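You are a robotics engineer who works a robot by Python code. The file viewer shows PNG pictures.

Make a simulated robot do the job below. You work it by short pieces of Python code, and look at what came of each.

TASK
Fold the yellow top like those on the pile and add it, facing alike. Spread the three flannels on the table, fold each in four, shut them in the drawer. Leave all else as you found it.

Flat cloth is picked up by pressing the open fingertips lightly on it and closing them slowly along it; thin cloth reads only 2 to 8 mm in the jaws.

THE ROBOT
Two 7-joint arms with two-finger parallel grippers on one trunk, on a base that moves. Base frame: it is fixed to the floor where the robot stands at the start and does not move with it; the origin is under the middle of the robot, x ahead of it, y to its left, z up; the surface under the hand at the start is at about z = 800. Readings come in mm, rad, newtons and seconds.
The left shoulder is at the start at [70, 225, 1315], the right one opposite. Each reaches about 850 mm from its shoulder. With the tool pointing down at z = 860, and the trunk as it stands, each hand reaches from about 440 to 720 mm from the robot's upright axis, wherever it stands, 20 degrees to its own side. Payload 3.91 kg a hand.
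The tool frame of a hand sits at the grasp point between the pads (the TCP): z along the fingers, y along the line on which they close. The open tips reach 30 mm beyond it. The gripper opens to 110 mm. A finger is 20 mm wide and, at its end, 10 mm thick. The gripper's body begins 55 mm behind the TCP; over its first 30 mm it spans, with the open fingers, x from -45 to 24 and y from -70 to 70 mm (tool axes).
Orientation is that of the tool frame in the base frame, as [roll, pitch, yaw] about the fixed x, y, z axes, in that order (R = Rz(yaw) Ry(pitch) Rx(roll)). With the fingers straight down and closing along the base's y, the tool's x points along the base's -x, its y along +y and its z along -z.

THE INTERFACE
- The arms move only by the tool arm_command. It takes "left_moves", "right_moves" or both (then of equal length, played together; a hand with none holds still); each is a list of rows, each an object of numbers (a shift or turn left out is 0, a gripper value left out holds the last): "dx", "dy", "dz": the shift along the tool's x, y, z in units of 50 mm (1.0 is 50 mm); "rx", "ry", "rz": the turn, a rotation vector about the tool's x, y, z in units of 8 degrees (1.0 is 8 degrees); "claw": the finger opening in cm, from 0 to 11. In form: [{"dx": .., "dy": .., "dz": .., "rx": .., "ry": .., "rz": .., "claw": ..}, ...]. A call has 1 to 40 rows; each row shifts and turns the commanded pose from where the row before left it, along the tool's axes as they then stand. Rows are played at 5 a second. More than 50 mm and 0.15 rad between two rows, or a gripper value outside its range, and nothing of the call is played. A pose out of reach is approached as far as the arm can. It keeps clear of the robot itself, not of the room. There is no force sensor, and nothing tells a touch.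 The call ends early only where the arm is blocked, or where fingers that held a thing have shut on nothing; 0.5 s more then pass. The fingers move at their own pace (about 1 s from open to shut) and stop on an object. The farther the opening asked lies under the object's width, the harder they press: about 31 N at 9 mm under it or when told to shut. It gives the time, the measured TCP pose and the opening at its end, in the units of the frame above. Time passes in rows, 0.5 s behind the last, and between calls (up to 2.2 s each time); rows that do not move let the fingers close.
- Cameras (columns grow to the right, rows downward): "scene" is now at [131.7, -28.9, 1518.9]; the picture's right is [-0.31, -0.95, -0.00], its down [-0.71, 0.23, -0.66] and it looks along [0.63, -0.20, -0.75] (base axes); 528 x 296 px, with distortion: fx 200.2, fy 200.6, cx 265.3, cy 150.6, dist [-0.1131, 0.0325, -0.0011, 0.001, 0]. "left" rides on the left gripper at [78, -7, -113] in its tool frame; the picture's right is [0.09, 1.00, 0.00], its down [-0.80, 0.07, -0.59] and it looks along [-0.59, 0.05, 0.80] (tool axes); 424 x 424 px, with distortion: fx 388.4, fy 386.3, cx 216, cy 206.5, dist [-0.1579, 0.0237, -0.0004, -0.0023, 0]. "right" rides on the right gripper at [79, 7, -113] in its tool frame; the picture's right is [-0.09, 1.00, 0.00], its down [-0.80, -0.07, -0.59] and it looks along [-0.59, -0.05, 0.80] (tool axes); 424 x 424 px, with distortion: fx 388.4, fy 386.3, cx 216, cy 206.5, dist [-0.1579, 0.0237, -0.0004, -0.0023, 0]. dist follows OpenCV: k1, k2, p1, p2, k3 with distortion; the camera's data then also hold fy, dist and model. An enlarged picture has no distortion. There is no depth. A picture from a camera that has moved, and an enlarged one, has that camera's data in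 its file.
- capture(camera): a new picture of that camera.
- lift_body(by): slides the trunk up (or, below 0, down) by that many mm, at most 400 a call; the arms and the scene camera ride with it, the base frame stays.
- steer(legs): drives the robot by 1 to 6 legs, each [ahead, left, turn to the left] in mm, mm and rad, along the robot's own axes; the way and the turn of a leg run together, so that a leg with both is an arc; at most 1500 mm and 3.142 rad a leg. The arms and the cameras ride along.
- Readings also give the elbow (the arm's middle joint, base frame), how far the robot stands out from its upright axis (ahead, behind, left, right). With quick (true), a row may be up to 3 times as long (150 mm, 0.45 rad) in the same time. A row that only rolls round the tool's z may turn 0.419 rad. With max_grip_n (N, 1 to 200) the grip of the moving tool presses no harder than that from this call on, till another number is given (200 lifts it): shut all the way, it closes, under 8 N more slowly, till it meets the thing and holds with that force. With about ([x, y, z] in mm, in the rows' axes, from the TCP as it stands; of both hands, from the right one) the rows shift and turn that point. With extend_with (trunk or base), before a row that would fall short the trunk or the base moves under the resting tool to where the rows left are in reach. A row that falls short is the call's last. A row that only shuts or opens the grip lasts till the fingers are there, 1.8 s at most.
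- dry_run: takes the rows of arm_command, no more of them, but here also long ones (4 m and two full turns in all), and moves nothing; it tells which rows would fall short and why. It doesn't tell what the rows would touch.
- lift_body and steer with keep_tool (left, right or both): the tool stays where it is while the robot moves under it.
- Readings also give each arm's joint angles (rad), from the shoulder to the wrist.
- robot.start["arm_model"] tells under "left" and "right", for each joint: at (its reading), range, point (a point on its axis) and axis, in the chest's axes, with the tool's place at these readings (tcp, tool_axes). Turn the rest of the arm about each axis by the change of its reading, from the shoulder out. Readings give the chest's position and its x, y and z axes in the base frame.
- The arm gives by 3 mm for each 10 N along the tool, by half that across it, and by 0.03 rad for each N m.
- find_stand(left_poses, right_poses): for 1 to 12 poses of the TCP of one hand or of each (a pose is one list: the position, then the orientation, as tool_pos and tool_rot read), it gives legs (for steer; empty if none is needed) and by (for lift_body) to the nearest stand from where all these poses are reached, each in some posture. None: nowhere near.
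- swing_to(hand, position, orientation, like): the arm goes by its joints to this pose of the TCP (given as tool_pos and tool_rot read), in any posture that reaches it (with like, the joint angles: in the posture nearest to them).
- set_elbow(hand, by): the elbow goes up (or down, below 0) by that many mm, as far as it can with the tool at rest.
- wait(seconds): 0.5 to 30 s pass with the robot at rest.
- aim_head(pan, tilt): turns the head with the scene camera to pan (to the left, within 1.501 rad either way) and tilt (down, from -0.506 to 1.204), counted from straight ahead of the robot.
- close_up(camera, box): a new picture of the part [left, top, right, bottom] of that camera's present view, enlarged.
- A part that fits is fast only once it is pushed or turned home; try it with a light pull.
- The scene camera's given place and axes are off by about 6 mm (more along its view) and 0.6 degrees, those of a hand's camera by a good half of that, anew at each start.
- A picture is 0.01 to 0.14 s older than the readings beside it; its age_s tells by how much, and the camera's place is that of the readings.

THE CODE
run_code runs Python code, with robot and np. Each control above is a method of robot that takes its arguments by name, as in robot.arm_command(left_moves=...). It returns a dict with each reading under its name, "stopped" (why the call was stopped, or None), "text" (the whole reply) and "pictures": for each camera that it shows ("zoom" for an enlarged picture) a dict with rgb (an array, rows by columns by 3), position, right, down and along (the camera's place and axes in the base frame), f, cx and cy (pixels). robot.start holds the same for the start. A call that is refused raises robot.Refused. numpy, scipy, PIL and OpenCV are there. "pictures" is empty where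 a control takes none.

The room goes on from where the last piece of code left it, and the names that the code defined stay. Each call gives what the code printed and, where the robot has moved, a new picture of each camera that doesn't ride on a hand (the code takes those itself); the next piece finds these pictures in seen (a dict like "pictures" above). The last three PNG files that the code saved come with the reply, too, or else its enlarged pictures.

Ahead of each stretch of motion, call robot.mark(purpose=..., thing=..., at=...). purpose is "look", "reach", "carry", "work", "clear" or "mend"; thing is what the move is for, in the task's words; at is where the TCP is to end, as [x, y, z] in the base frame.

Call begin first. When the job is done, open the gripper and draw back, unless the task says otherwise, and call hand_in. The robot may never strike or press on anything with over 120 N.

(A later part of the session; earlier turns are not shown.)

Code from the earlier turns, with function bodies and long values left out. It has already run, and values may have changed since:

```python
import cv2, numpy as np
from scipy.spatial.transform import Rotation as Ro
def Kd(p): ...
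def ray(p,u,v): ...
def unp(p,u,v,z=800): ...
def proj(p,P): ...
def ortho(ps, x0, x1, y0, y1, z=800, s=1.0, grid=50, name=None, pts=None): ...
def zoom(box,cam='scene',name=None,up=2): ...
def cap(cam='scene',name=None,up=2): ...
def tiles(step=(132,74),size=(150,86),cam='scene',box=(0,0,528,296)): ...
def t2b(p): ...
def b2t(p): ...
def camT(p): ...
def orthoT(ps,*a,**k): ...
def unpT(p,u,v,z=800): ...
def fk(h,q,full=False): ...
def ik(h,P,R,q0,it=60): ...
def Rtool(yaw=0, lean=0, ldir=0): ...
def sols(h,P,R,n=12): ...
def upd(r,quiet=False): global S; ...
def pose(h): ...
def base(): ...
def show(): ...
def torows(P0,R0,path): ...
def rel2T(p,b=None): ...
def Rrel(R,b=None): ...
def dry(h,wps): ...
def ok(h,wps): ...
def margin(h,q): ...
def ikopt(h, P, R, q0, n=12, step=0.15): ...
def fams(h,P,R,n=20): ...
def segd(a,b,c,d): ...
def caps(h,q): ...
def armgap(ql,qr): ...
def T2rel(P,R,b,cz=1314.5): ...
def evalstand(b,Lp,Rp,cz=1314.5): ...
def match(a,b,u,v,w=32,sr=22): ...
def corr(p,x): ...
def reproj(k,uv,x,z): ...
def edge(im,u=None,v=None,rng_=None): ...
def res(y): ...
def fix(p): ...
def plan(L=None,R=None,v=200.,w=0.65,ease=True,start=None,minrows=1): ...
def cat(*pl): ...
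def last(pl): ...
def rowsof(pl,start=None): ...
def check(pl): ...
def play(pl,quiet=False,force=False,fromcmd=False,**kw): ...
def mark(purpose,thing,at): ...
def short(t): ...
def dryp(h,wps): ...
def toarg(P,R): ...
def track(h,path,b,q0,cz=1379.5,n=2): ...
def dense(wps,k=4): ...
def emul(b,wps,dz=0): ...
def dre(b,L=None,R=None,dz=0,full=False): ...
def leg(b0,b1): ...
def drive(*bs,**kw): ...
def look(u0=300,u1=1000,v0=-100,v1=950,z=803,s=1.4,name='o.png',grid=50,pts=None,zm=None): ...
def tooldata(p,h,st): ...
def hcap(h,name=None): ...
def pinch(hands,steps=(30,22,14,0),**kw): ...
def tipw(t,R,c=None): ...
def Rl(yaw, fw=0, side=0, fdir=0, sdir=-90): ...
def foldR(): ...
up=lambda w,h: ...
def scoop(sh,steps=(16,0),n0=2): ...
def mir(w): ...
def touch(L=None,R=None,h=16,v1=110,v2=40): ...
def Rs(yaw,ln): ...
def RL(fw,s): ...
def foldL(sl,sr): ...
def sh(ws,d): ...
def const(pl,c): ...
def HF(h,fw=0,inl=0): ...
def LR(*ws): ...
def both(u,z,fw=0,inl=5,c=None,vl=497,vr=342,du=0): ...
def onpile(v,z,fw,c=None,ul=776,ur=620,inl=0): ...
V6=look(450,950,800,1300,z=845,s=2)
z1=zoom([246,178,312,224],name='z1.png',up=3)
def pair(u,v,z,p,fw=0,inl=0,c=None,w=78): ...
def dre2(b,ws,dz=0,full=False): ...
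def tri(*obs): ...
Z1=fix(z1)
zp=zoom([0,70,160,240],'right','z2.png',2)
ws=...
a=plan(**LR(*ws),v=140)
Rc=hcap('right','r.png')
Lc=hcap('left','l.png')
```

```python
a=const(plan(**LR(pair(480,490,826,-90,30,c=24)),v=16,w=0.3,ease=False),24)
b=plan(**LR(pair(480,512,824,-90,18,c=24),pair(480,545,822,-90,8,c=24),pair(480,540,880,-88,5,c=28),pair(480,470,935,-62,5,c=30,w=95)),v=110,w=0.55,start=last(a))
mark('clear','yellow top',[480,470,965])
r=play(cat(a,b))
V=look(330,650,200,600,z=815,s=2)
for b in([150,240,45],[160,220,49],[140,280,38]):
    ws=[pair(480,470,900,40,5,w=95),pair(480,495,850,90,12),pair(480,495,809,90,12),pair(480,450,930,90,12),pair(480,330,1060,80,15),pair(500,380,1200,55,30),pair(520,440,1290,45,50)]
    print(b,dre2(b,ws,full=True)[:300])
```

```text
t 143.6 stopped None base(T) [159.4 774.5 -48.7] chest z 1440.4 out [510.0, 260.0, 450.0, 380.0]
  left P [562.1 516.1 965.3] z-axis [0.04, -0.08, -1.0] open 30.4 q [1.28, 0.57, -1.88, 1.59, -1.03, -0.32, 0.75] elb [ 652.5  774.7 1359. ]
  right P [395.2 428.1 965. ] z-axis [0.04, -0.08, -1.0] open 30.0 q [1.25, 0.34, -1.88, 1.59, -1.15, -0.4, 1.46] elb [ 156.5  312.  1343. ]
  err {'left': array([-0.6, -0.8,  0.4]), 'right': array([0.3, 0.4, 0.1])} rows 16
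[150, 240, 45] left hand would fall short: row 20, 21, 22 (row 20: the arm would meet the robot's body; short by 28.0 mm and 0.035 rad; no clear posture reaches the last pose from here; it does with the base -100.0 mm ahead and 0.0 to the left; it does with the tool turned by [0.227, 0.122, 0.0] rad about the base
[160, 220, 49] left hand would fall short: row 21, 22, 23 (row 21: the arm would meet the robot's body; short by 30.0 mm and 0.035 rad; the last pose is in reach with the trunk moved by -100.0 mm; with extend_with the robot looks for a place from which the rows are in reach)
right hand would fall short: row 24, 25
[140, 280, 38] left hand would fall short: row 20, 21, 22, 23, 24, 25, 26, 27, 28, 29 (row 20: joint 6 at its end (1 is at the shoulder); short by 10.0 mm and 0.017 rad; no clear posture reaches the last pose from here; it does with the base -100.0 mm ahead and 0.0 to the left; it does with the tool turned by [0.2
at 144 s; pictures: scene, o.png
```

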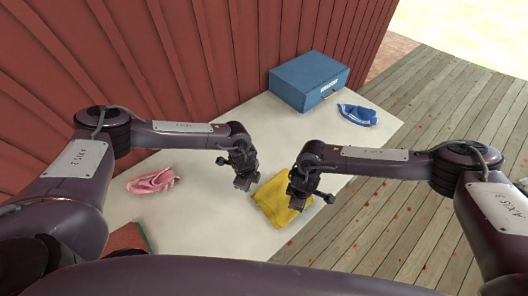

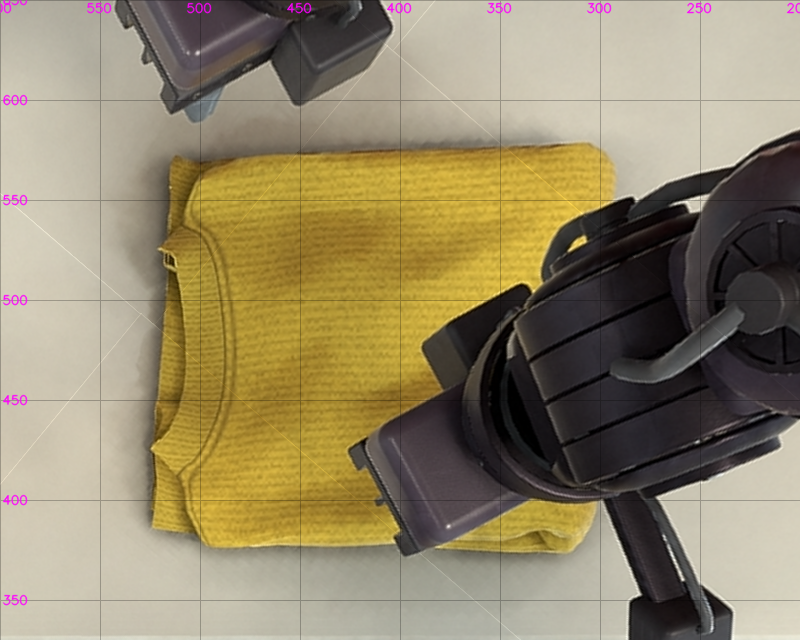

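```python
for b in([150,220,45],[150,180,48],[130,200,42]):
    ws=[pair(480,470,900,45,5,w=95),pair(478,492,850,90,12),pair(478,492,809,90,12),pair(490,480,930,88,15),pair(520,500,1060,75,25),pair(530,530,1170,58,40),pair(535,550,1260,45,52)]
    print(b,dre2(b,ws,full=True)[:300])
b=[190,421,0]
ws=[pair(680,421,950,0,10),pair(690,421,1100,0,25),pair(690,421,1260,0,52),pair(860,421,1255,0,60),pair(840,421,1215,0,58),pair(740,421,1120,0,45),pair(620,421,1010,0,35),pair(620,421,900,0,35),pair(570,421,820,0,35)]
print(dre2(b,ws,full=True)[:300])
```

```text
[150, 220, 45] every row is in reach (of 24)
[150, 180, 48] every row is in reach (of 24)
[130, 200, 42] every row is in reach (of 24)
every row is in reach (of 33)
at 144 s; pictures: scene
```

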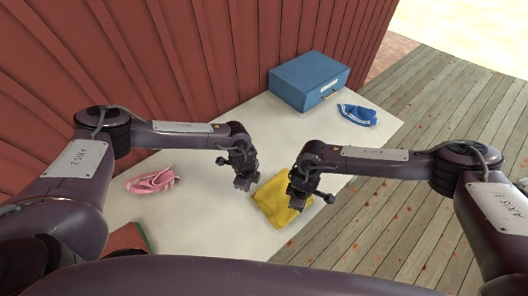

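```python
mark('mend','yellow top: take its shoulders to open it',[478,492,840])
drive([150,210,45])
ws=[pair(470,500,915,62,8,c=30,w=85),pair(476,492,862,90,12,c=30,w=78)]
r=play(plan(**LR(*ws)))
Rc=hcap('right');Lc=hcap('left')
orthoT(Lc,350,490,430,570,z=818,s=5,grid=10,name='l.png')
orthoT(Rc,470,610,430,570,z=818,s=5,grid=10,name='r.png')
```

```text
t 147.8 stopped None base(T) [151.6 205.1  44.6] chest z 1440.4 out [510.0, 260.0, 450.0, 380.0]
  left P [381.9 618.5 965.4] z-axis [0.08, 0.05, -1.0] open 30.4 q [1.28, 0.57, -1.88, 1.59, -1.03, -0.32, 0.75] elb [ 117.3  693.5 1359. ]
  right P [480.6 457.7 965.4] z-axis [0.08, 0.04, -1.0] open 30.0 q [1.25, 0.34, -1.88, 1.6, -1.15, -0.4, 1.46] elb [ 611.3  228.  1343. ]
  took 4.2 [[9.91, -632.67, 1.64]]
t 150.8 stopped None base(T) [151.4 205.1  44.6] chest z 1441.1 out [540.0, 260.0, 330.0, 390.0]
  left P [397.5 487.1 891.2] z-axis [0.0, 0.2, -0.98] open 30.4 q [0.93, 0.19, -1.76, 1.36, -1.2, -0.74, 1.95] elb [ 185.6  607.2 1261. ]
  right P [554.3 486.  891.5] z-axis [-0.0, 0.21, -0.98] open 30.0 q [1.27, 0.34, -2.17, 1.32, -0.62, -0.16, 0.21] elb [ 612.7  226.2 1346. ]
  err {'left': array([-0.5,  1.4, -0.1]), 'right': array([0.3, 0.3, 0.2])} rows 10
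at 151 s; pictures: scene, l.png, r.png
```

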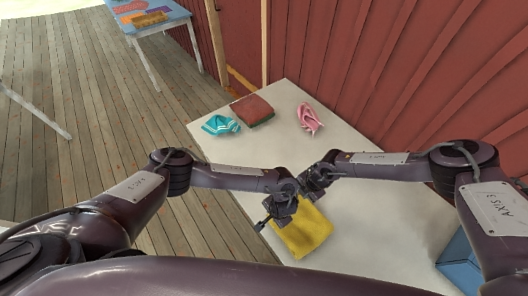

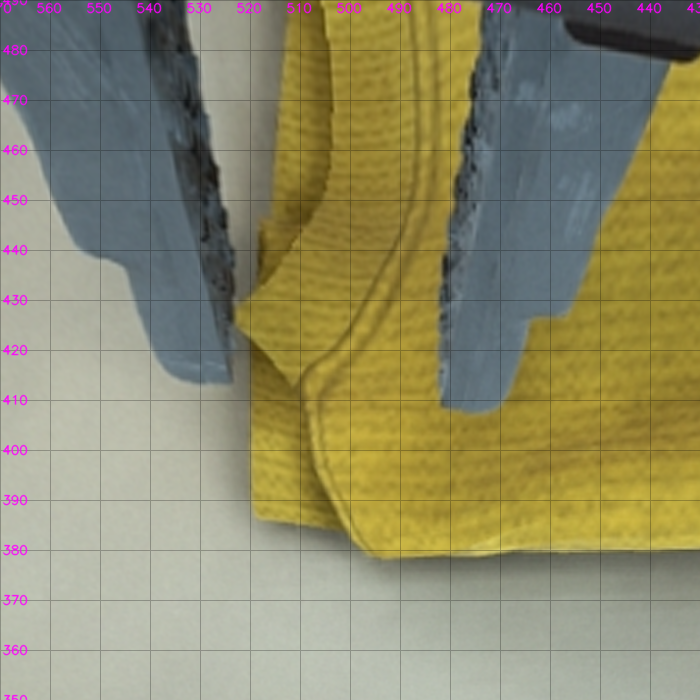

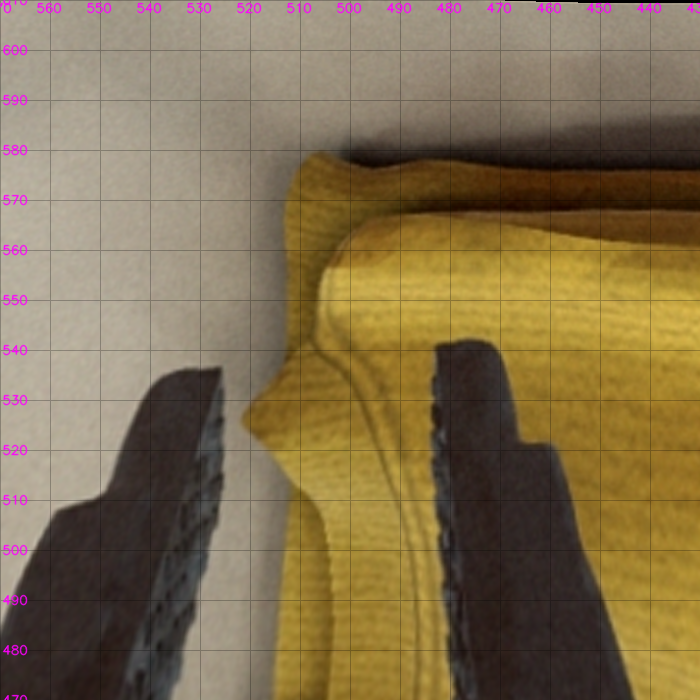

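```python
gL,gR=pair(475,484,809,90,4,w=77)
r=touch(L=gL,R=gR,h=20)
r=scoop({'left':[0,0,0],'right':[0,0,0]},steps=(22,14,0))
r=play(plan(**LR(pair(478,478,875,90,10,w=77)),v=90))
Rc=hcap('right','r.png');Lc=hcap('left','l.png')
```

```text
t 152.4 stopped None base(T) [151.4 205.1  44.6] chest z 1441.1 out [550.0, 260.0, 340.0, 340.0]
  left P [398.  481.7 839.8] z-axis [0.0, 0.07, -1.0] open 30.4 q [0.87, 0.19, -1.78, 1.2, -0.98, -0.59, 1.72] elb [ 176.4  598.  1245. ]
  right P [552.  482.3 840. ] z-axis [0.0, 0.07, -1.0] open 30.4 q [1.13, 0.17, -2.15, 1.0, -0.73, -0.07, 0.14] elb [ 572.   257.2 1304. ]
  err {'left': array([ 0. , -0.2,  0.9]), 'right': array([0. , 0.4, 1.1])} rows 5
t 159.0 stopped None base(T) [151.4 205.1  44.6] chest z 1441.0 out [550.0, 260.0, 330.0, 340.0]
  left P [397.8 481.3 840.3] z-axis [0.0, 0.08, -1.0] open 6.6 q [0.87, 0.18, -1.78, 1.2, -0.99, -0.6, 1.73] elb [ 177.6  597.2 1245. ]
  right P [551.9 482.3 839.9] z-axis [0.0, 0.07, -1.0] open 0.0 q [1.13, 0.17, -2.15, 0.99, -0.73, -0.07, 0.14] elb [ 572.   257.2 1304. ]
t 160.7 stopped None base(T) [151.4 205.1  44.6] chest z 1440.2 out [530.0, 260.0, 330.0, 410.0]
  left P [401.5 473.5 903.2] z-axis [-0.0, 0.17, -0.99] open 5.5 q [0.94, 0.18, -1.73, 1.39, -1.25, -0.72, 1.98] elb [ 188.   605.7 1261.1]
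  right P [555.3 473.1 904. ] z-axis [0.0, 0.18, -0.98] open 0.0 q [1.27, 0.4, -2.09, 1.38, -0.72, -0.2, 0.18] elb [ 620.   211.4 1346. ]
  err {'left': array([ 0.5,  0.8, -1.3]), 'right': array([ 0.3,  0.4, -0.5])} rows 6
at 161 s; pictures: scene, r.png, l.png
```

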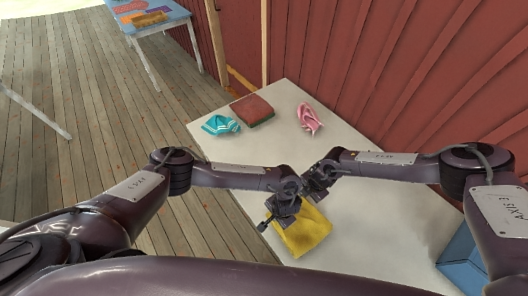

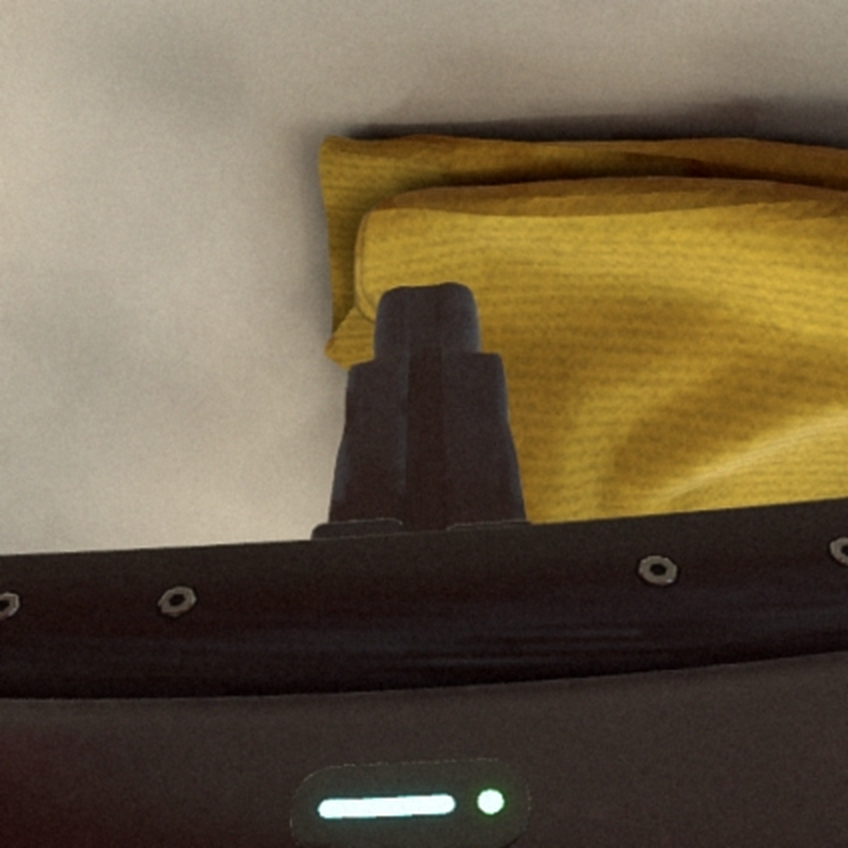

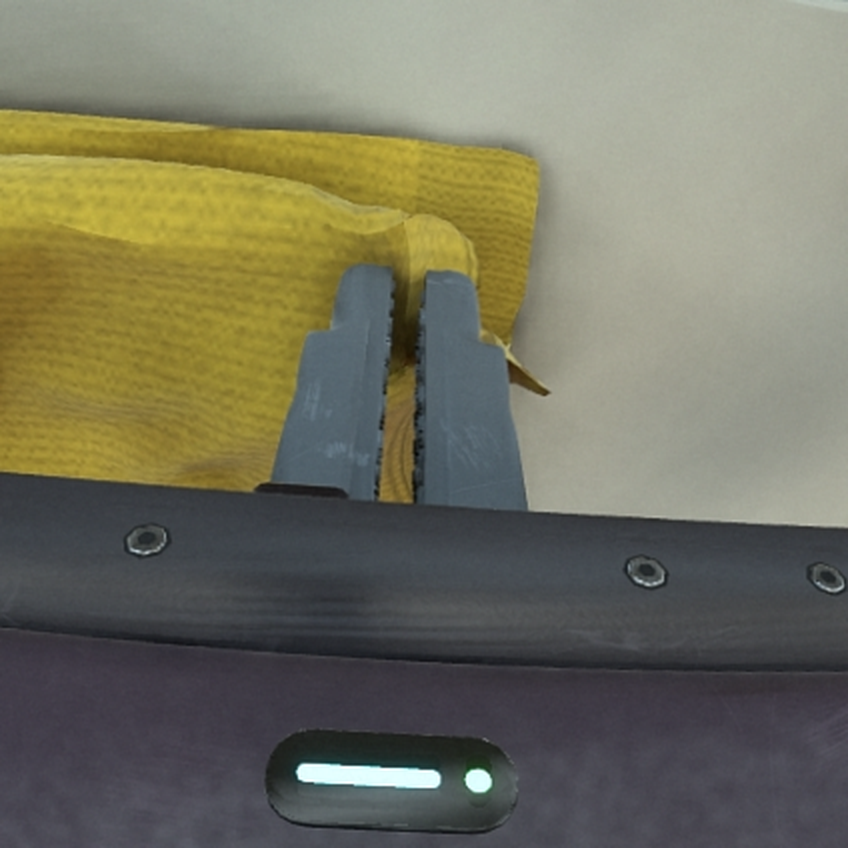

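```python
orthoT(Rc,470,610,430,570,z=818,s=5,grid=10,name='o.png')
gR=pair(475,488,806,90,6,w=77,c=36)[1]
r=play(cat(plan(R=[up(gR,32)],v=60,ease=False),plan(R=[gR],v=50,ease=False,start={'right':up(gR,32)})))
r=scoop({'right':[0,-6,0]},steps=(27,18,0))
Rc=hcap('right','r.png')
```

```text
t 163.7 stopped None base(T) [151.4 205.2  44.6] chest z 1440.3 out [550.0, 260.0, 330.0, 340.0]
  left P [400.8 474.1 902.9] z-axis [-0.0, 0.17, -0.99] open 5.5 q [0.94, 0.18, -1.73, 1.39, -1.25, -0.72, 1.98] elb [ 188.   605.7 1261.1]
  right P [552.5 487.1 839.5] z-axis [0.0, 0.1, -1.0] open 35.5 q [1.13, 0.18, -2.14, 1.0, -0.7, -0.08, 0.13] elb [ 574.9  253.7 1304. ]
  err {'right': array([0.5, 2.2, 3.7])} rows 8
t 165.2 stopped None base(T) [151.4 205.1  44.6] chest z 1440.2 out [540.0, 260.0, 330.0, 350.0]
  left P [400.9 473.4 903.1] z-axis [-0.0, 0.17, -0.99] open 5.5 q [0.94, 0.18, -1.73, 1.39, -1.25, -0.72, 1.98] elb [ 188.   605.7 1261.1]
  right P [552.  478.6 838.5] z-axis [0.01, 0.1, -1.0] open 5.9 q [1.13, 0.2, -2.14, 1.03, -0.7, -0.09, 0.14] elb [ 578.9  249.5 1304. ]
at 165 s; pictures: scene, o.png, r.png
```

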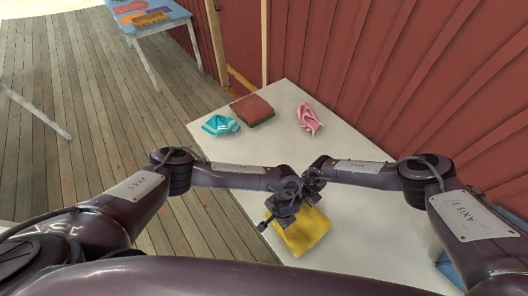

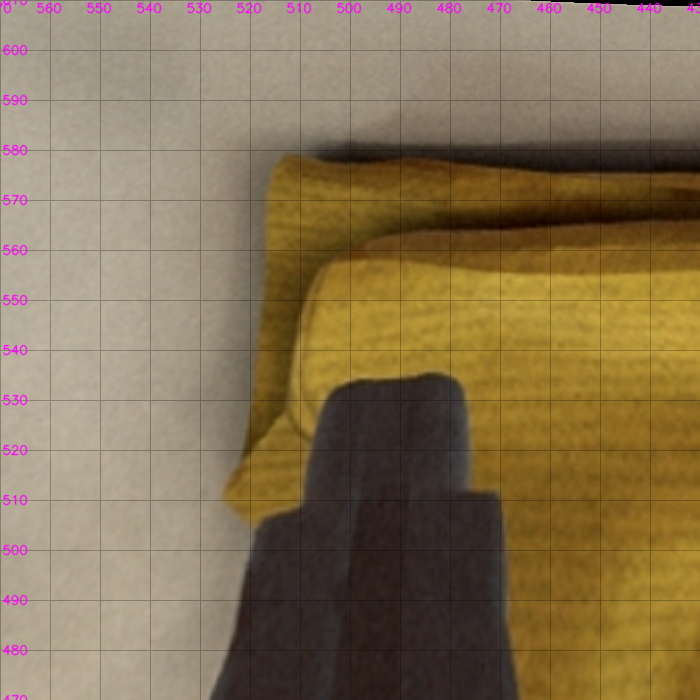

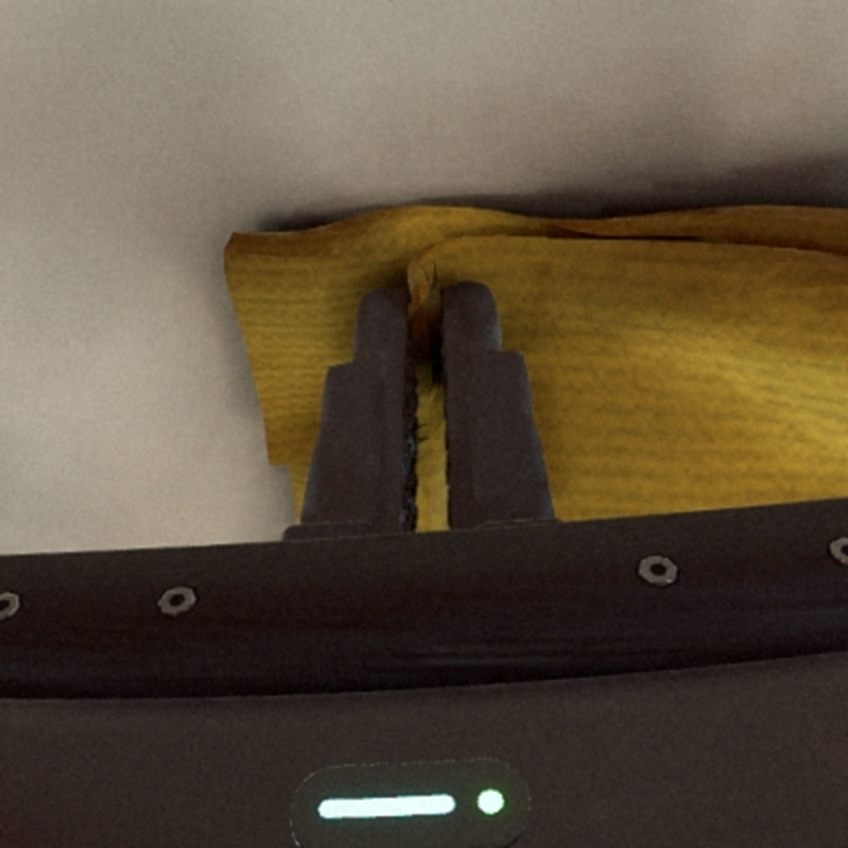

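```python
w0=pair(479,478,890,90,12,w=78)
ws=[w0,pair(490,485,960,87,17),pair(515,505,1070,75,27),pair(530,530,1175,58,40),pair(535,550,1265,45,52)]
mark('mend','yellow top: lift it open',[535,550,1280])
r=play(plan(**LR(*ws),v=170))
Rc=hcap('right','r.png');Lc=hcap('left','l.png')
z=zoom([200,60,380,250],name='z.png')
```

```text
t 169.5 stopped None base(T) [151.4 205.1  44.6] chest z 1439.8 out [520.0, 260.0, 350.0, 450.0]
  left P [ 461.8  588.8 1284.1] z-axis [0.56, 0.56, -0.61] open 5.1 q [2.33, 0.22, -2.13, 2.22, -1.17, -0.48, 1.95] elb [ 167.8  604.3 1636. ]
  right P [ 576.   476.  1280.9] z-axis [0.56, 0.56, -0.62] open 4.7 q [1.96, 0.61, -1.83, 2.28, -1.41, -0.69, 1.67] elb [ 640.2  152.4 1533. ]
  err {'left': array([-1.4,  0.4,  0.6]), 'right': array([ 2.6, -2.1, -2.6])} rows 16
at 173 s; pictures: scene, r.png, l.png, z.png
```

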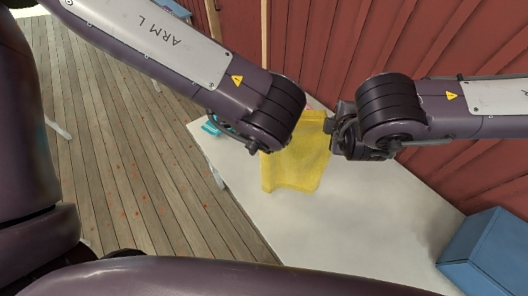

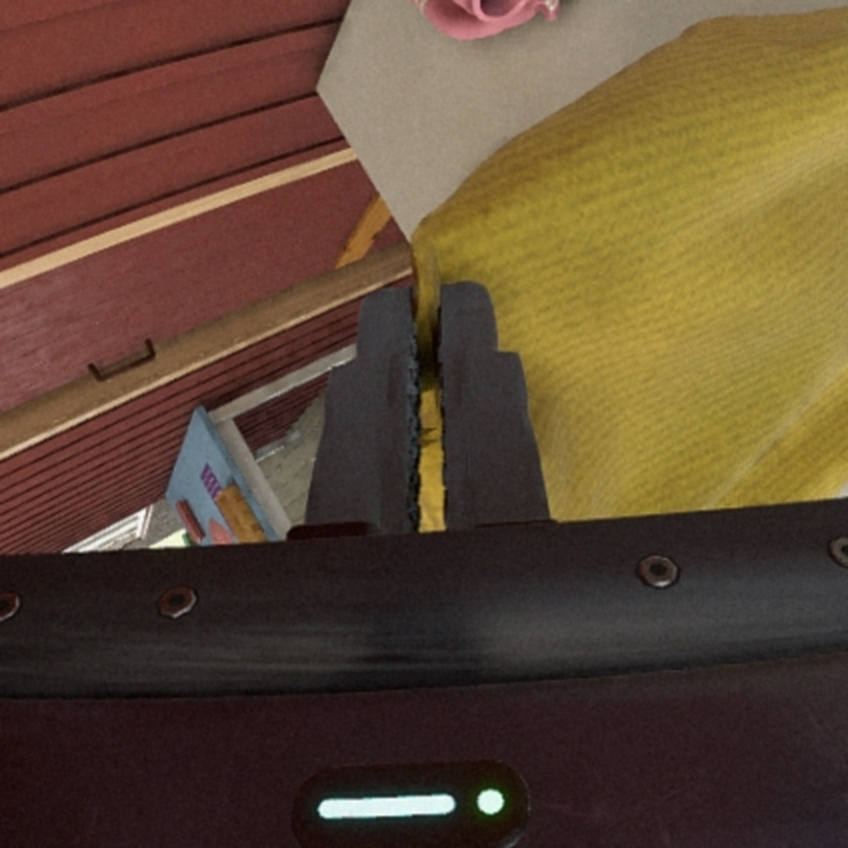

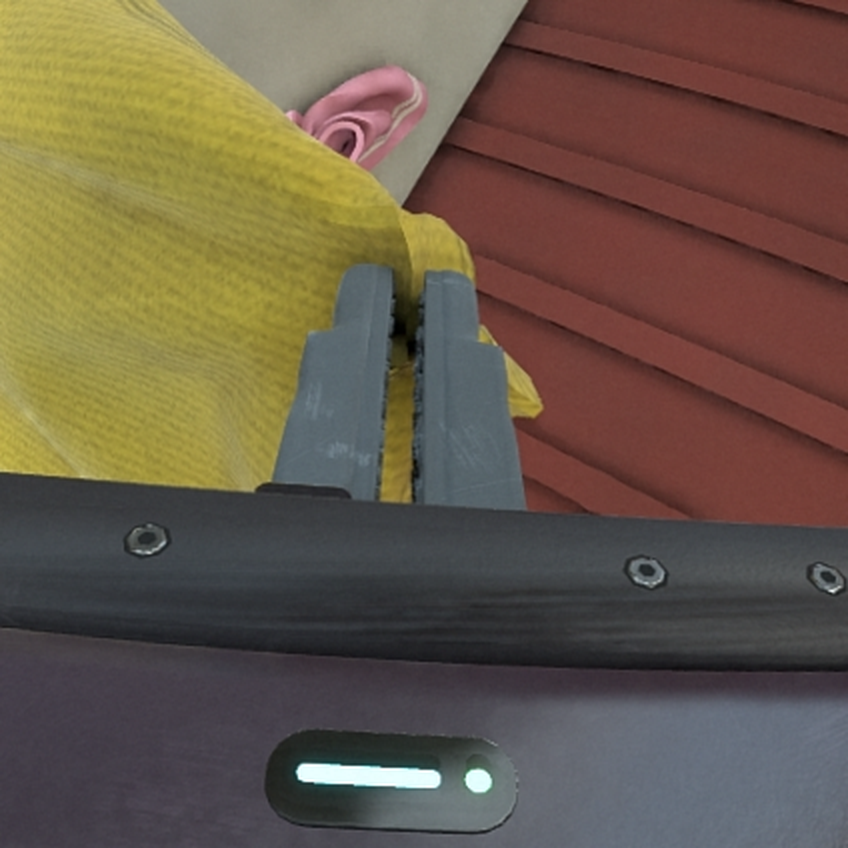

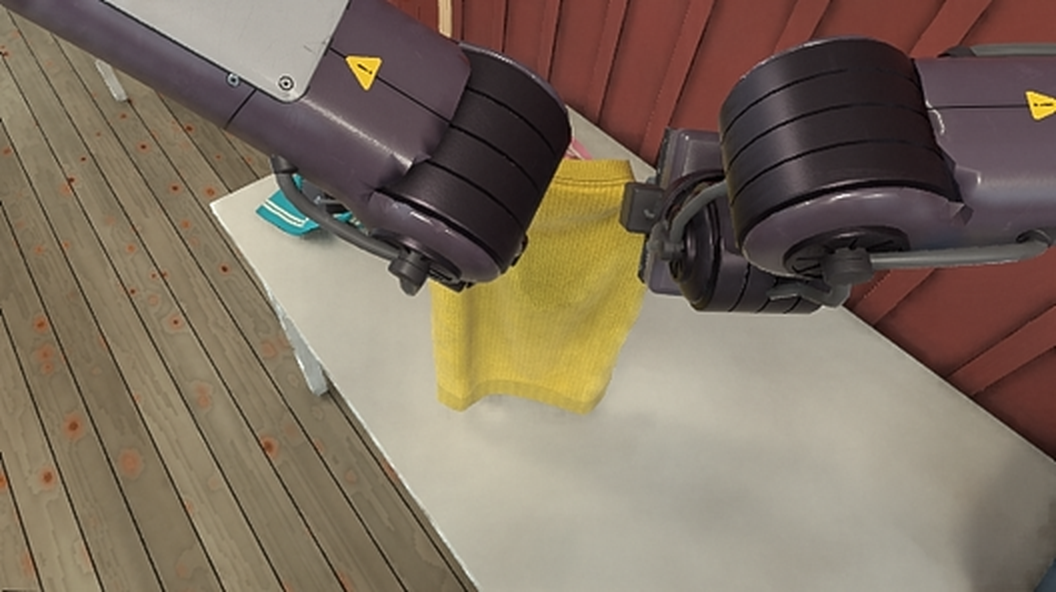

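```python
mark('mend','yellow top: lay it out, neck near',[385,421,850])
drive([70,421,0])
ws=[pair(720,421,1275,0,58),pair(850,421,1265,0,62),pair(860,421,1225,0,60),pair(800,421,1160,0,54),pair(690,421,1065,0,42),pair(560,421,950,0,32),pair(450,421,865,0,28),pair(398,421,822,0,28)]
pl=plan(**LR(*ws),v=170);print(check(pl))
r=play(pl)
V=look(300,950,100,750,z=808,s=1.5)
```

```text
t 175.8 stopped None base(T) [ 68.7 416.8   0.6] chest z 1439.8 out [520.0, 260.0, 350.0, 450.0]
  left P [ 560.3  476.3 1283.6] z-axis [0.79, 0.01, -0.61] open 3.1 q [2.33, 0.22, -2.13, 2.22, -1.16, -0.48, 1.95] elb [ 361.  694. 1635.]
  right P [ 563.2  315.4 1280.5] z-axis [0.79, 0.01, -0.61] open 4.7 q [1.96, 0.61, -1.84, 2.28, -1.41, -0.7, 1.67] elb [ 381.8   38.1 1532. ]
  took 6.3 [[6.74, 236.56, -0.78]]
every row is in reach
t 183.5 stopped None base(T) [ 68.7 416.9   0.6] chest z 1439.7 out [390.0, 260.0, 380.0, 370.0]
  left P [384.  498.7 848.9] z-axis [0.47, -0.0, -0.88] open 3.1 q [1.04, 0.3, -2.37, 1.67, -0.35, -1.04, 1.07] elb [ 381.5  722.1 1281. ]
  right P [383.4 343.1 848.8] z-axis [0.47, 0.0, -0.88] open 4.3 q [1.04, 0.3, -2.37, 1.67, -0.39, -1.04, 1.12] elb [ 386.   120.9 1280. ]
  err {'left': array([ 0.1, -0.3,  0.4]), 'right': array([-0.5,  0.1,  0.3])} rows 29
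at 184 s; pictures: scene, o.png
```

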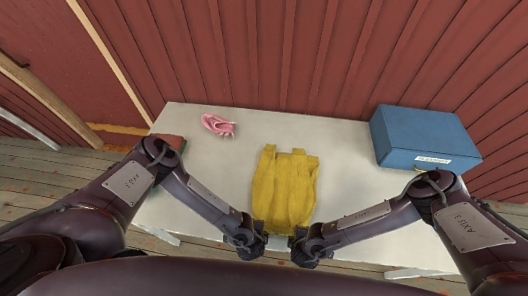

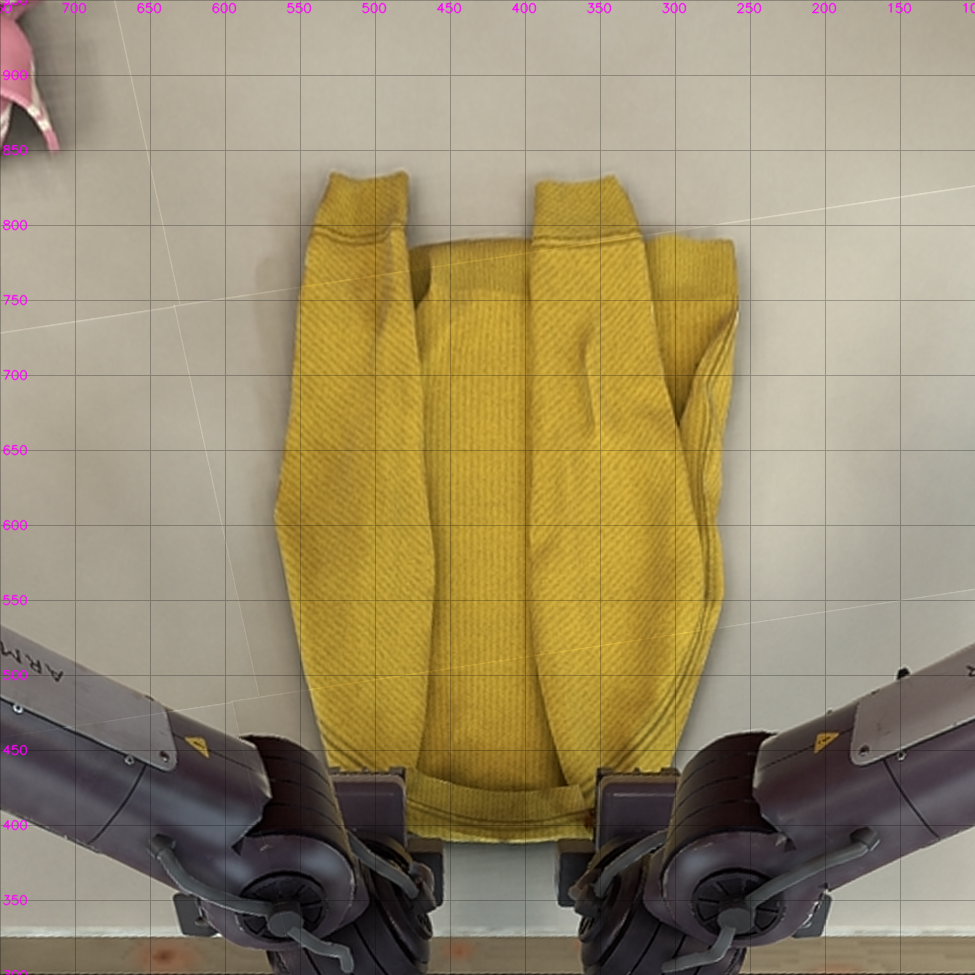

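```python
a=const(plan(**LR(pair(394,421,820,0,24,c=24)),v=16,w=0.3,ease=False),24)
b=plan(**LR(pair(372,421,814,0,14,c=24,w=72),pair(335,421,812,0,6,c=24,w=70),pair(345,421,880,0,5,c=40,w=90),pair(470,421,945,0,5,c=50,w=210)),v=130,w=0.55,start=last(a))
mark('clear','yellow top',[470,421,975])
r=play(cat(a,b))
V=look(300,950,100,750,z=808,s=1.5)
```

```text
t 188.4 stopped None base(T) [ 68.7 416.9   0.6] chest z 1439.6 out [460.0, 260.0, 520.0, 520.0]
  left P [467.  630.5 974.1] z-axis [0.08, -0.0, -1.0] open 49.9 q [1.27, 0.88, -1.9, 1.85, -1.01, -0.4, 0.89] elb [ 331.8  863.7 1372. ]
  right P [467.4 211.5 975.7] z-axis [0.08, 0.0, -1.0] open 49.9 q [1.27, 0.88, -1.91, 1.86, -1.01, -0.41, 0.92] elb [ 338.   -23.8 1373. ]
  err {'left': array([-0.4, -0.5, -0.8]), 'right': array([0. , 0.5, 0.8])} rows 17
at 188 s; pictures: scene, o.png
```

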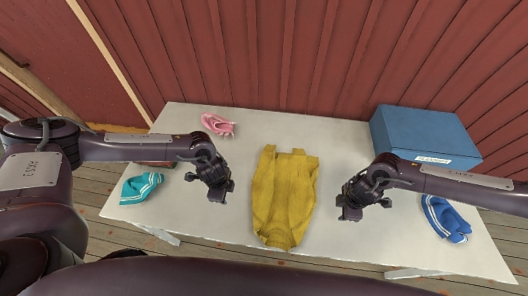

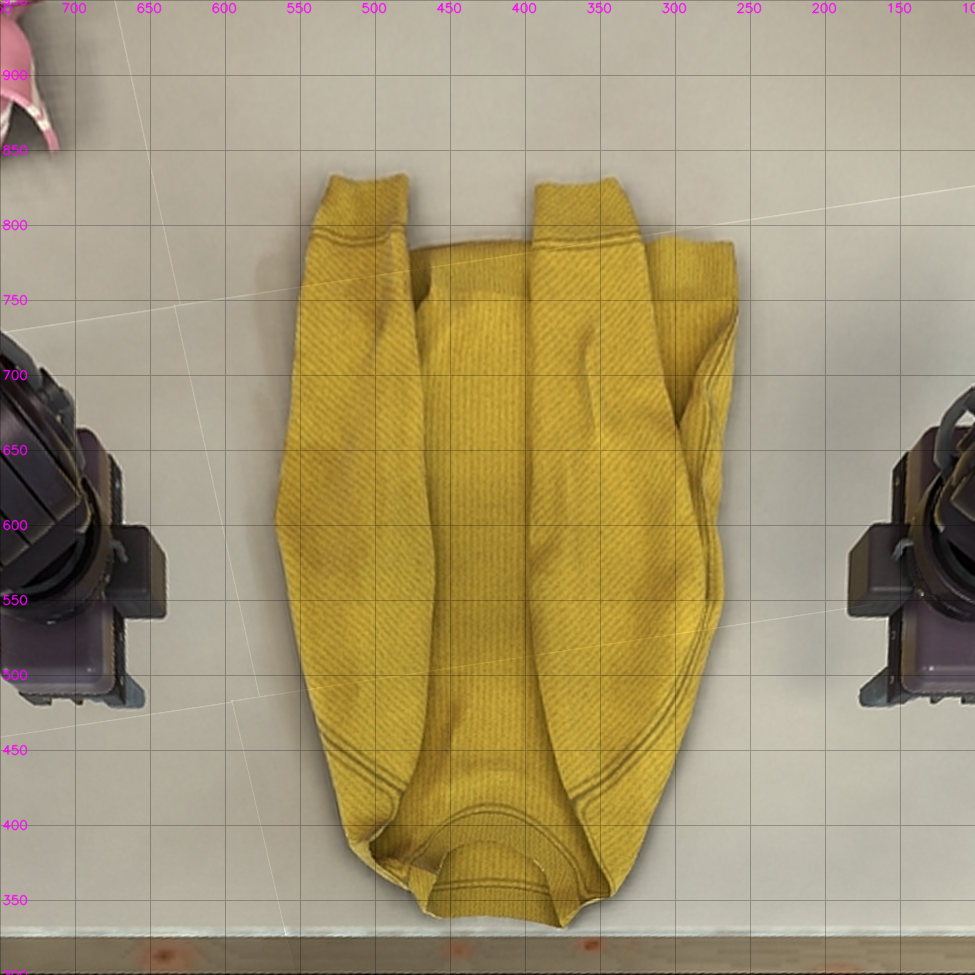

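```python
def RS(h,fw,side): return Rl(180,fw,side,0,-90 if h=='left' else 90)
gL=tipw([612,473,800.5],RS('left',8,5),32)
mark('mend','yellow top: open the left sleeve',gL[0])
a=plan(L=[tipw([560,520,900],Rl(-135,6,3),34),tipw([612,473,835],RS('left',8,5),32)],v=200,w=0.7)
r=play(cat(a,plan(L=[gL],v=55,ease=False,start=last(a))))
r=scoop({'left':[0,8,0]},steps=(22,14,0))
Lc=hcap('left','l.png')
```

```text
t 192.2 stopped None base(T) [ 68.6 416.8   0.6] chest z 1440.4 out [620.0, 260.0, 290.0, 520.0]
  left P [610.  474.6 838.5] z-axis [0.15, -0.07, -0.99] open 32.0 q [1.08, -0.02, -2.18, 0.64, -0.67, 0.05, -0.69] elb [ 397.2  623.1 1290. ]
  right P [465.7 210.4 975.8] z-axis [0.09, 0.0, -1.0] open 49.9 q [1.27, 0.87, -1.91, 1.86, -1.01, -0.41, 0.92] elb [ 338.8  -22.6 1373. ]
  err {'left': array([ 2.2, -1. ,  8.4])} rows 17
t 193.2 stopped None base(T) [ 68.8 416.9   0.6] chest z 1440.1 out [620.0, 260.0, 290.0, 520.0]
  left P [611.1 484.1 837.5] z-axis [0.15, -0.07, -0.99] open 2.0 q [1.09, 0.01, -2.18, 0.67, -0.66, 0.04, -0.7] elb [ 399.3  631.8 1291. ]
  right P [466.6 210.4 975.8] z-axis [0.09, 0.0, -1.0] open 49.9 q [1.27, 0.88, -1.91, 1.86, -1.01, -0.41, 0.92] elb [ 339.   -23.6 1373. ]
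at 193 s; pictures: scene, l.png
```

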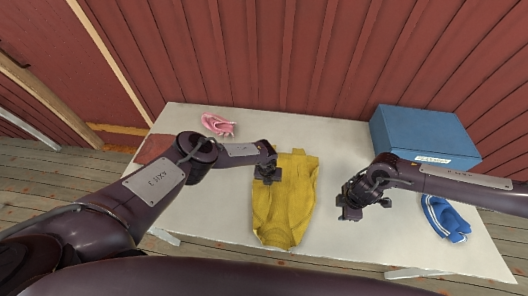

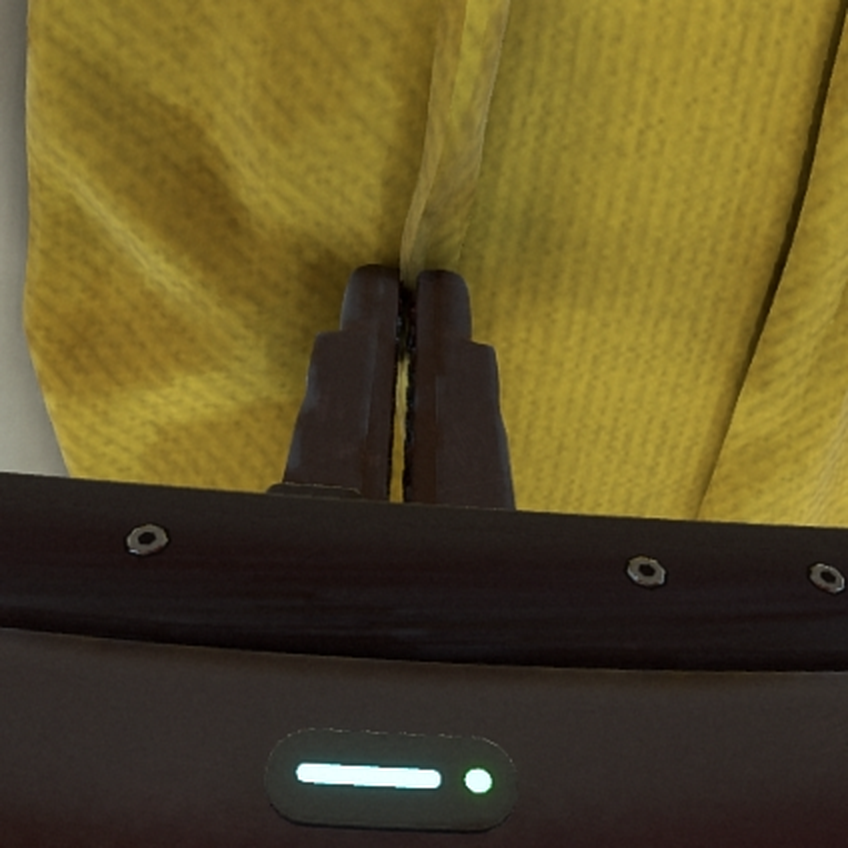

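```python
gR=tipw([612,386,803.5],RS('right',8,5),32)
Lw=[tipw([600,510,880],Rl(190,8,3),0),tipw([555,610,945],Rl(208,5,0),0),tipw([515,705,900],Rl(225),0),tipw([497,742,830],Rl(230),0)]
Rw=[(None,None,None),tipw([520,280,920],Rl(125,6,0),40),tipw([590,365,880],Rl(165,8,3,0,90),32),tipw([612,386,835],RS('right',8,5),32)]
mark('mend','yellow top: open both sleeves',Lw[-1][0])
a=plan(L=Lw,R=Rw,v=170,w=0.7)
r=play(a)
r=play(plan(R=[gR],v=55,ease=False))
r=scoop({'right':[0,-8,0]},steps=(22,14,0))
Rc=hcap('right','r.png')
V=look(300,950,100,950,z=808,s=1.3)
```

```text
t 197.6 stopped None base(T) [ 68.7 416.9   0.6] chest z 1440.1 out [620.0, 260.0, 500.0, 300.0]
  left P [495.2 742.5 852. ] z-axis [-0.01, -0.01, -1.0] open 2.0 q [1.11, 0.79, -2.04, 1.29, -0.72, -0.1, -0.18] elb [ 332.6  846.5 1333. ]
  right P [609.1 383.9 864.4] z-axis [0.14, 0.08, -0.99] open 33.1 q [1.18, 0.02, -2.19, 0.82, -0.7, 0.02, -0.59] elb [ 413.4  205.8 1314. ]
  err {'left': array([-1.8,  0.5, -8. ]), 'right': array([ 1.3,  0.4, -0.2])} rows 16
t 199.1 stopped None base(T) [ 68.7 416.9   0.6] chest z 1440.1 out [620.0, 260.0, 500.0, 290.0]
  left P [494.8 742.8 851.9] z-axis [-0.01, -0.01, -1.0] open 2.0 q [1.11, 0.79, -2.03, 1.28, -0.72, -0.1, -0.18] elb [ 332.8  845.5 1333. ]
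  right P [608.6 384.4 836. ] z-axis [0.14, 0.08, -0.99] open 32.0 q [1.08, -0.07, -2.22, 0.61, -0.67, 0.08, -0.64] elb [ 398.6  231.2 1289. ]
  err {'right': array([0.8, 0.9, 2.9])} rows 3
t 200.3 stopped None base(T) [ 68.7 416.8   0.6] chest z 1440.1 out [620.0, 260.0, 500.0, 290.0]
  left P [495.2 742.9 852. ] z-axis [-0.01, -0.01, -1.0] open 2.0 q [1.11, 0.79, -2.04, 1.28, -0.72, -0.1, -0.18] elb [ 332.8  845.5 1333. ]
  right P [608.7 375.5 835.2] z-axis [0.14, 0.08, -0.99] open 3.9 q [1.09, -0.04, -2.22, 0.65, -0.65, 0.07, -0.65] elb [ 400.7  221.5 1291. ]
at 200 s; pictures: scene, r.png, o.png
```

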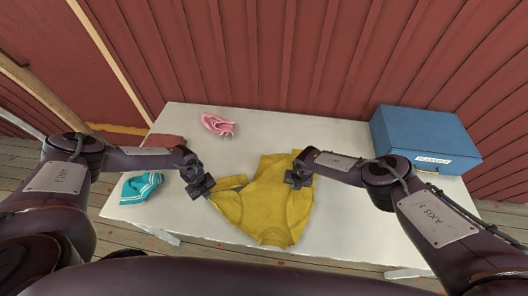

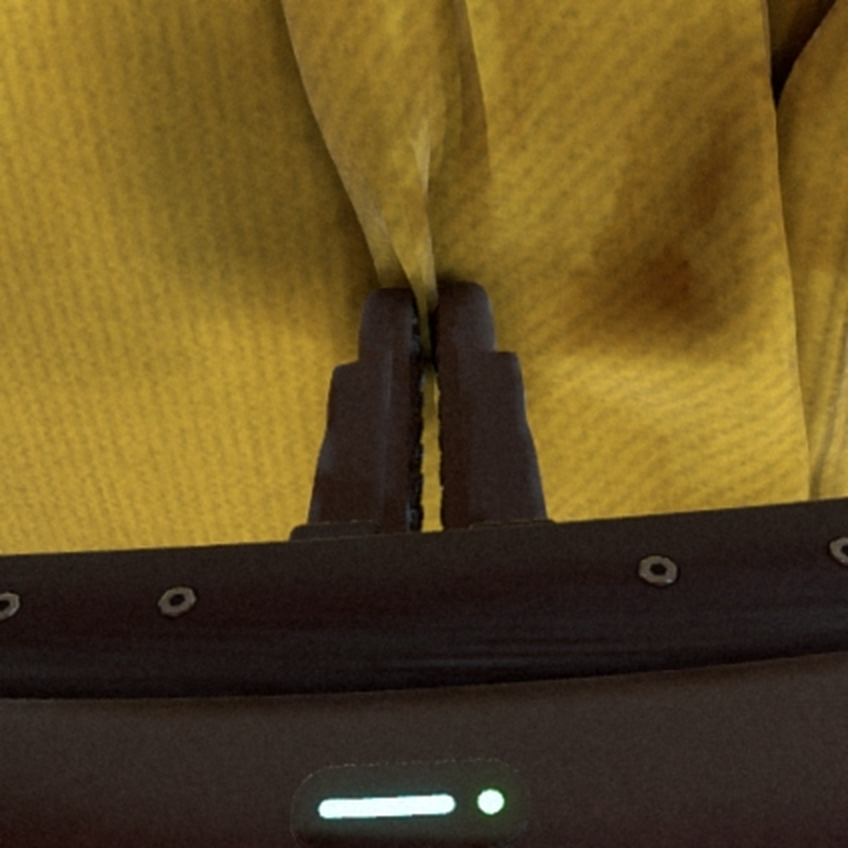

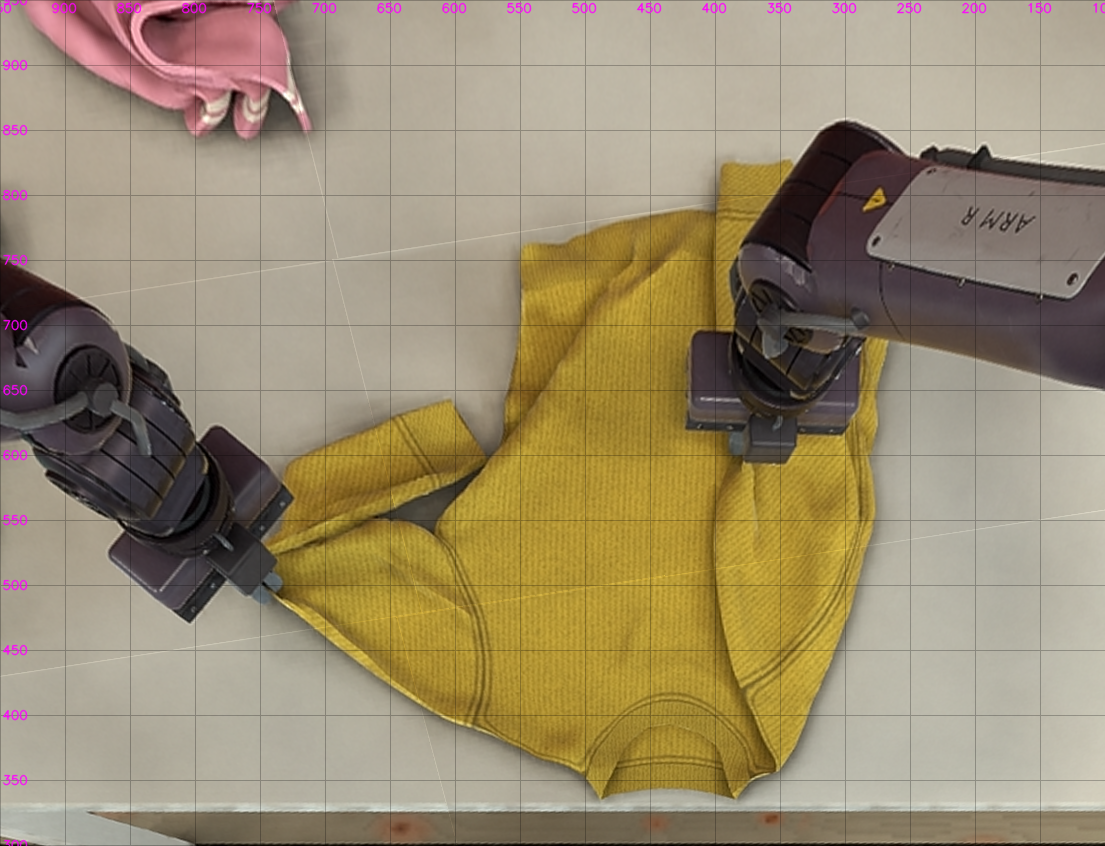

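```python
Rw=[tipw([600,350,885],Rl(170,8,3,0,90),0),tipw([555,255,950],Rl(152,5,0),0),tipw([515,160,905],Rl(135),0),tipw([497,120,825],Rl(130),0)]
r=play(plan(R=Rw,v=170,w=0.7))
pL,RL_=pose('left');pR,RR_=pose('right')
a=const(plan(L=[(pL+[-3,3,0],None,26)],R=[(pR+[-3,-3,0],None,26)],v=8,ease=False),26)
b=plan(L=[(pL+[-14,14,6],None,26),(pL+[-20,5,60],Rtool(-122),30),tipw([400,600,865],Rtool(-75),34)],R=[(pR+[-14,-14,6],None,26),(pR+[-20,-5,60],Rtool(122),30),tipw([400,266,865],Rtool(75),34)],start=last(a),v=150,w=0.7)
mark('mend','yellow top: take both shoulders',[400,433,895])
r=play(cat(a,b))
V=look(300,950,0,850,z=806,s=1.3)
Rc=hcap('right');Lc=hcap('left')
orthoT(Lc,320,480,500,680,z=806,s=4,grid=10,name='l.png')
orthoT(Rc,320,480,190,370,z=806,s=4,grid=10,name='r.png')
```

```text
t 204.3 stopped None base(T) [ 68.7 416.9   0.6] chest z 1439.4 out [500.0, 260.0, 500.0, 500.0]
  left P [495.3 742.  852.2] z-axis [-0.01, -0.01, -1.0] open 2.0 q [1.11, 0.79, -2.03, 1.29, -0.72, -0.1, -0.18] elb [ 332.6  846.5 1333. ]
  right P [495.2 120.7 850.7] z-axis [0.0, 0.01, -1.0] open 3.5 q [1.13, 0.76, -2.08, 1.33, -0.7, -0.13, -0.1] elb [ 346.     0.5 1334. ]
  err {'right': array([-1.8,  0.7, -4.3])} rows 14
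t 208.1 stopped None base(T) [ 68.7 416.9   0.6] chest z 1439.9 out [420.0, 260.0, 500.0, 480.0]
  left P [400.3 600.6 894.4] z-axis [0.0, 0.0, -1.0] open 33.1 q [0.98, 0.77, -1.84, 1.74, -0.93, -0.52, 1.11] elb [ 323.7  840.4 1309. ]
  right P [400.2 265.9 895.4] z-axis [-0.0, -0.0, -1.0] open 33.5 q [1.02, 0.69, -1.89, 1.74, -0.95, -0.52, 1.22] elb [ 346.    18.9 1307. ]
  err {'left': array([ 0.3,  0.6, -0.6]), 'right': array([ 0.2, -0.1,  0.4])} rows 13
at 208 s; pictures: scene, o.png, l.png, r.png
```

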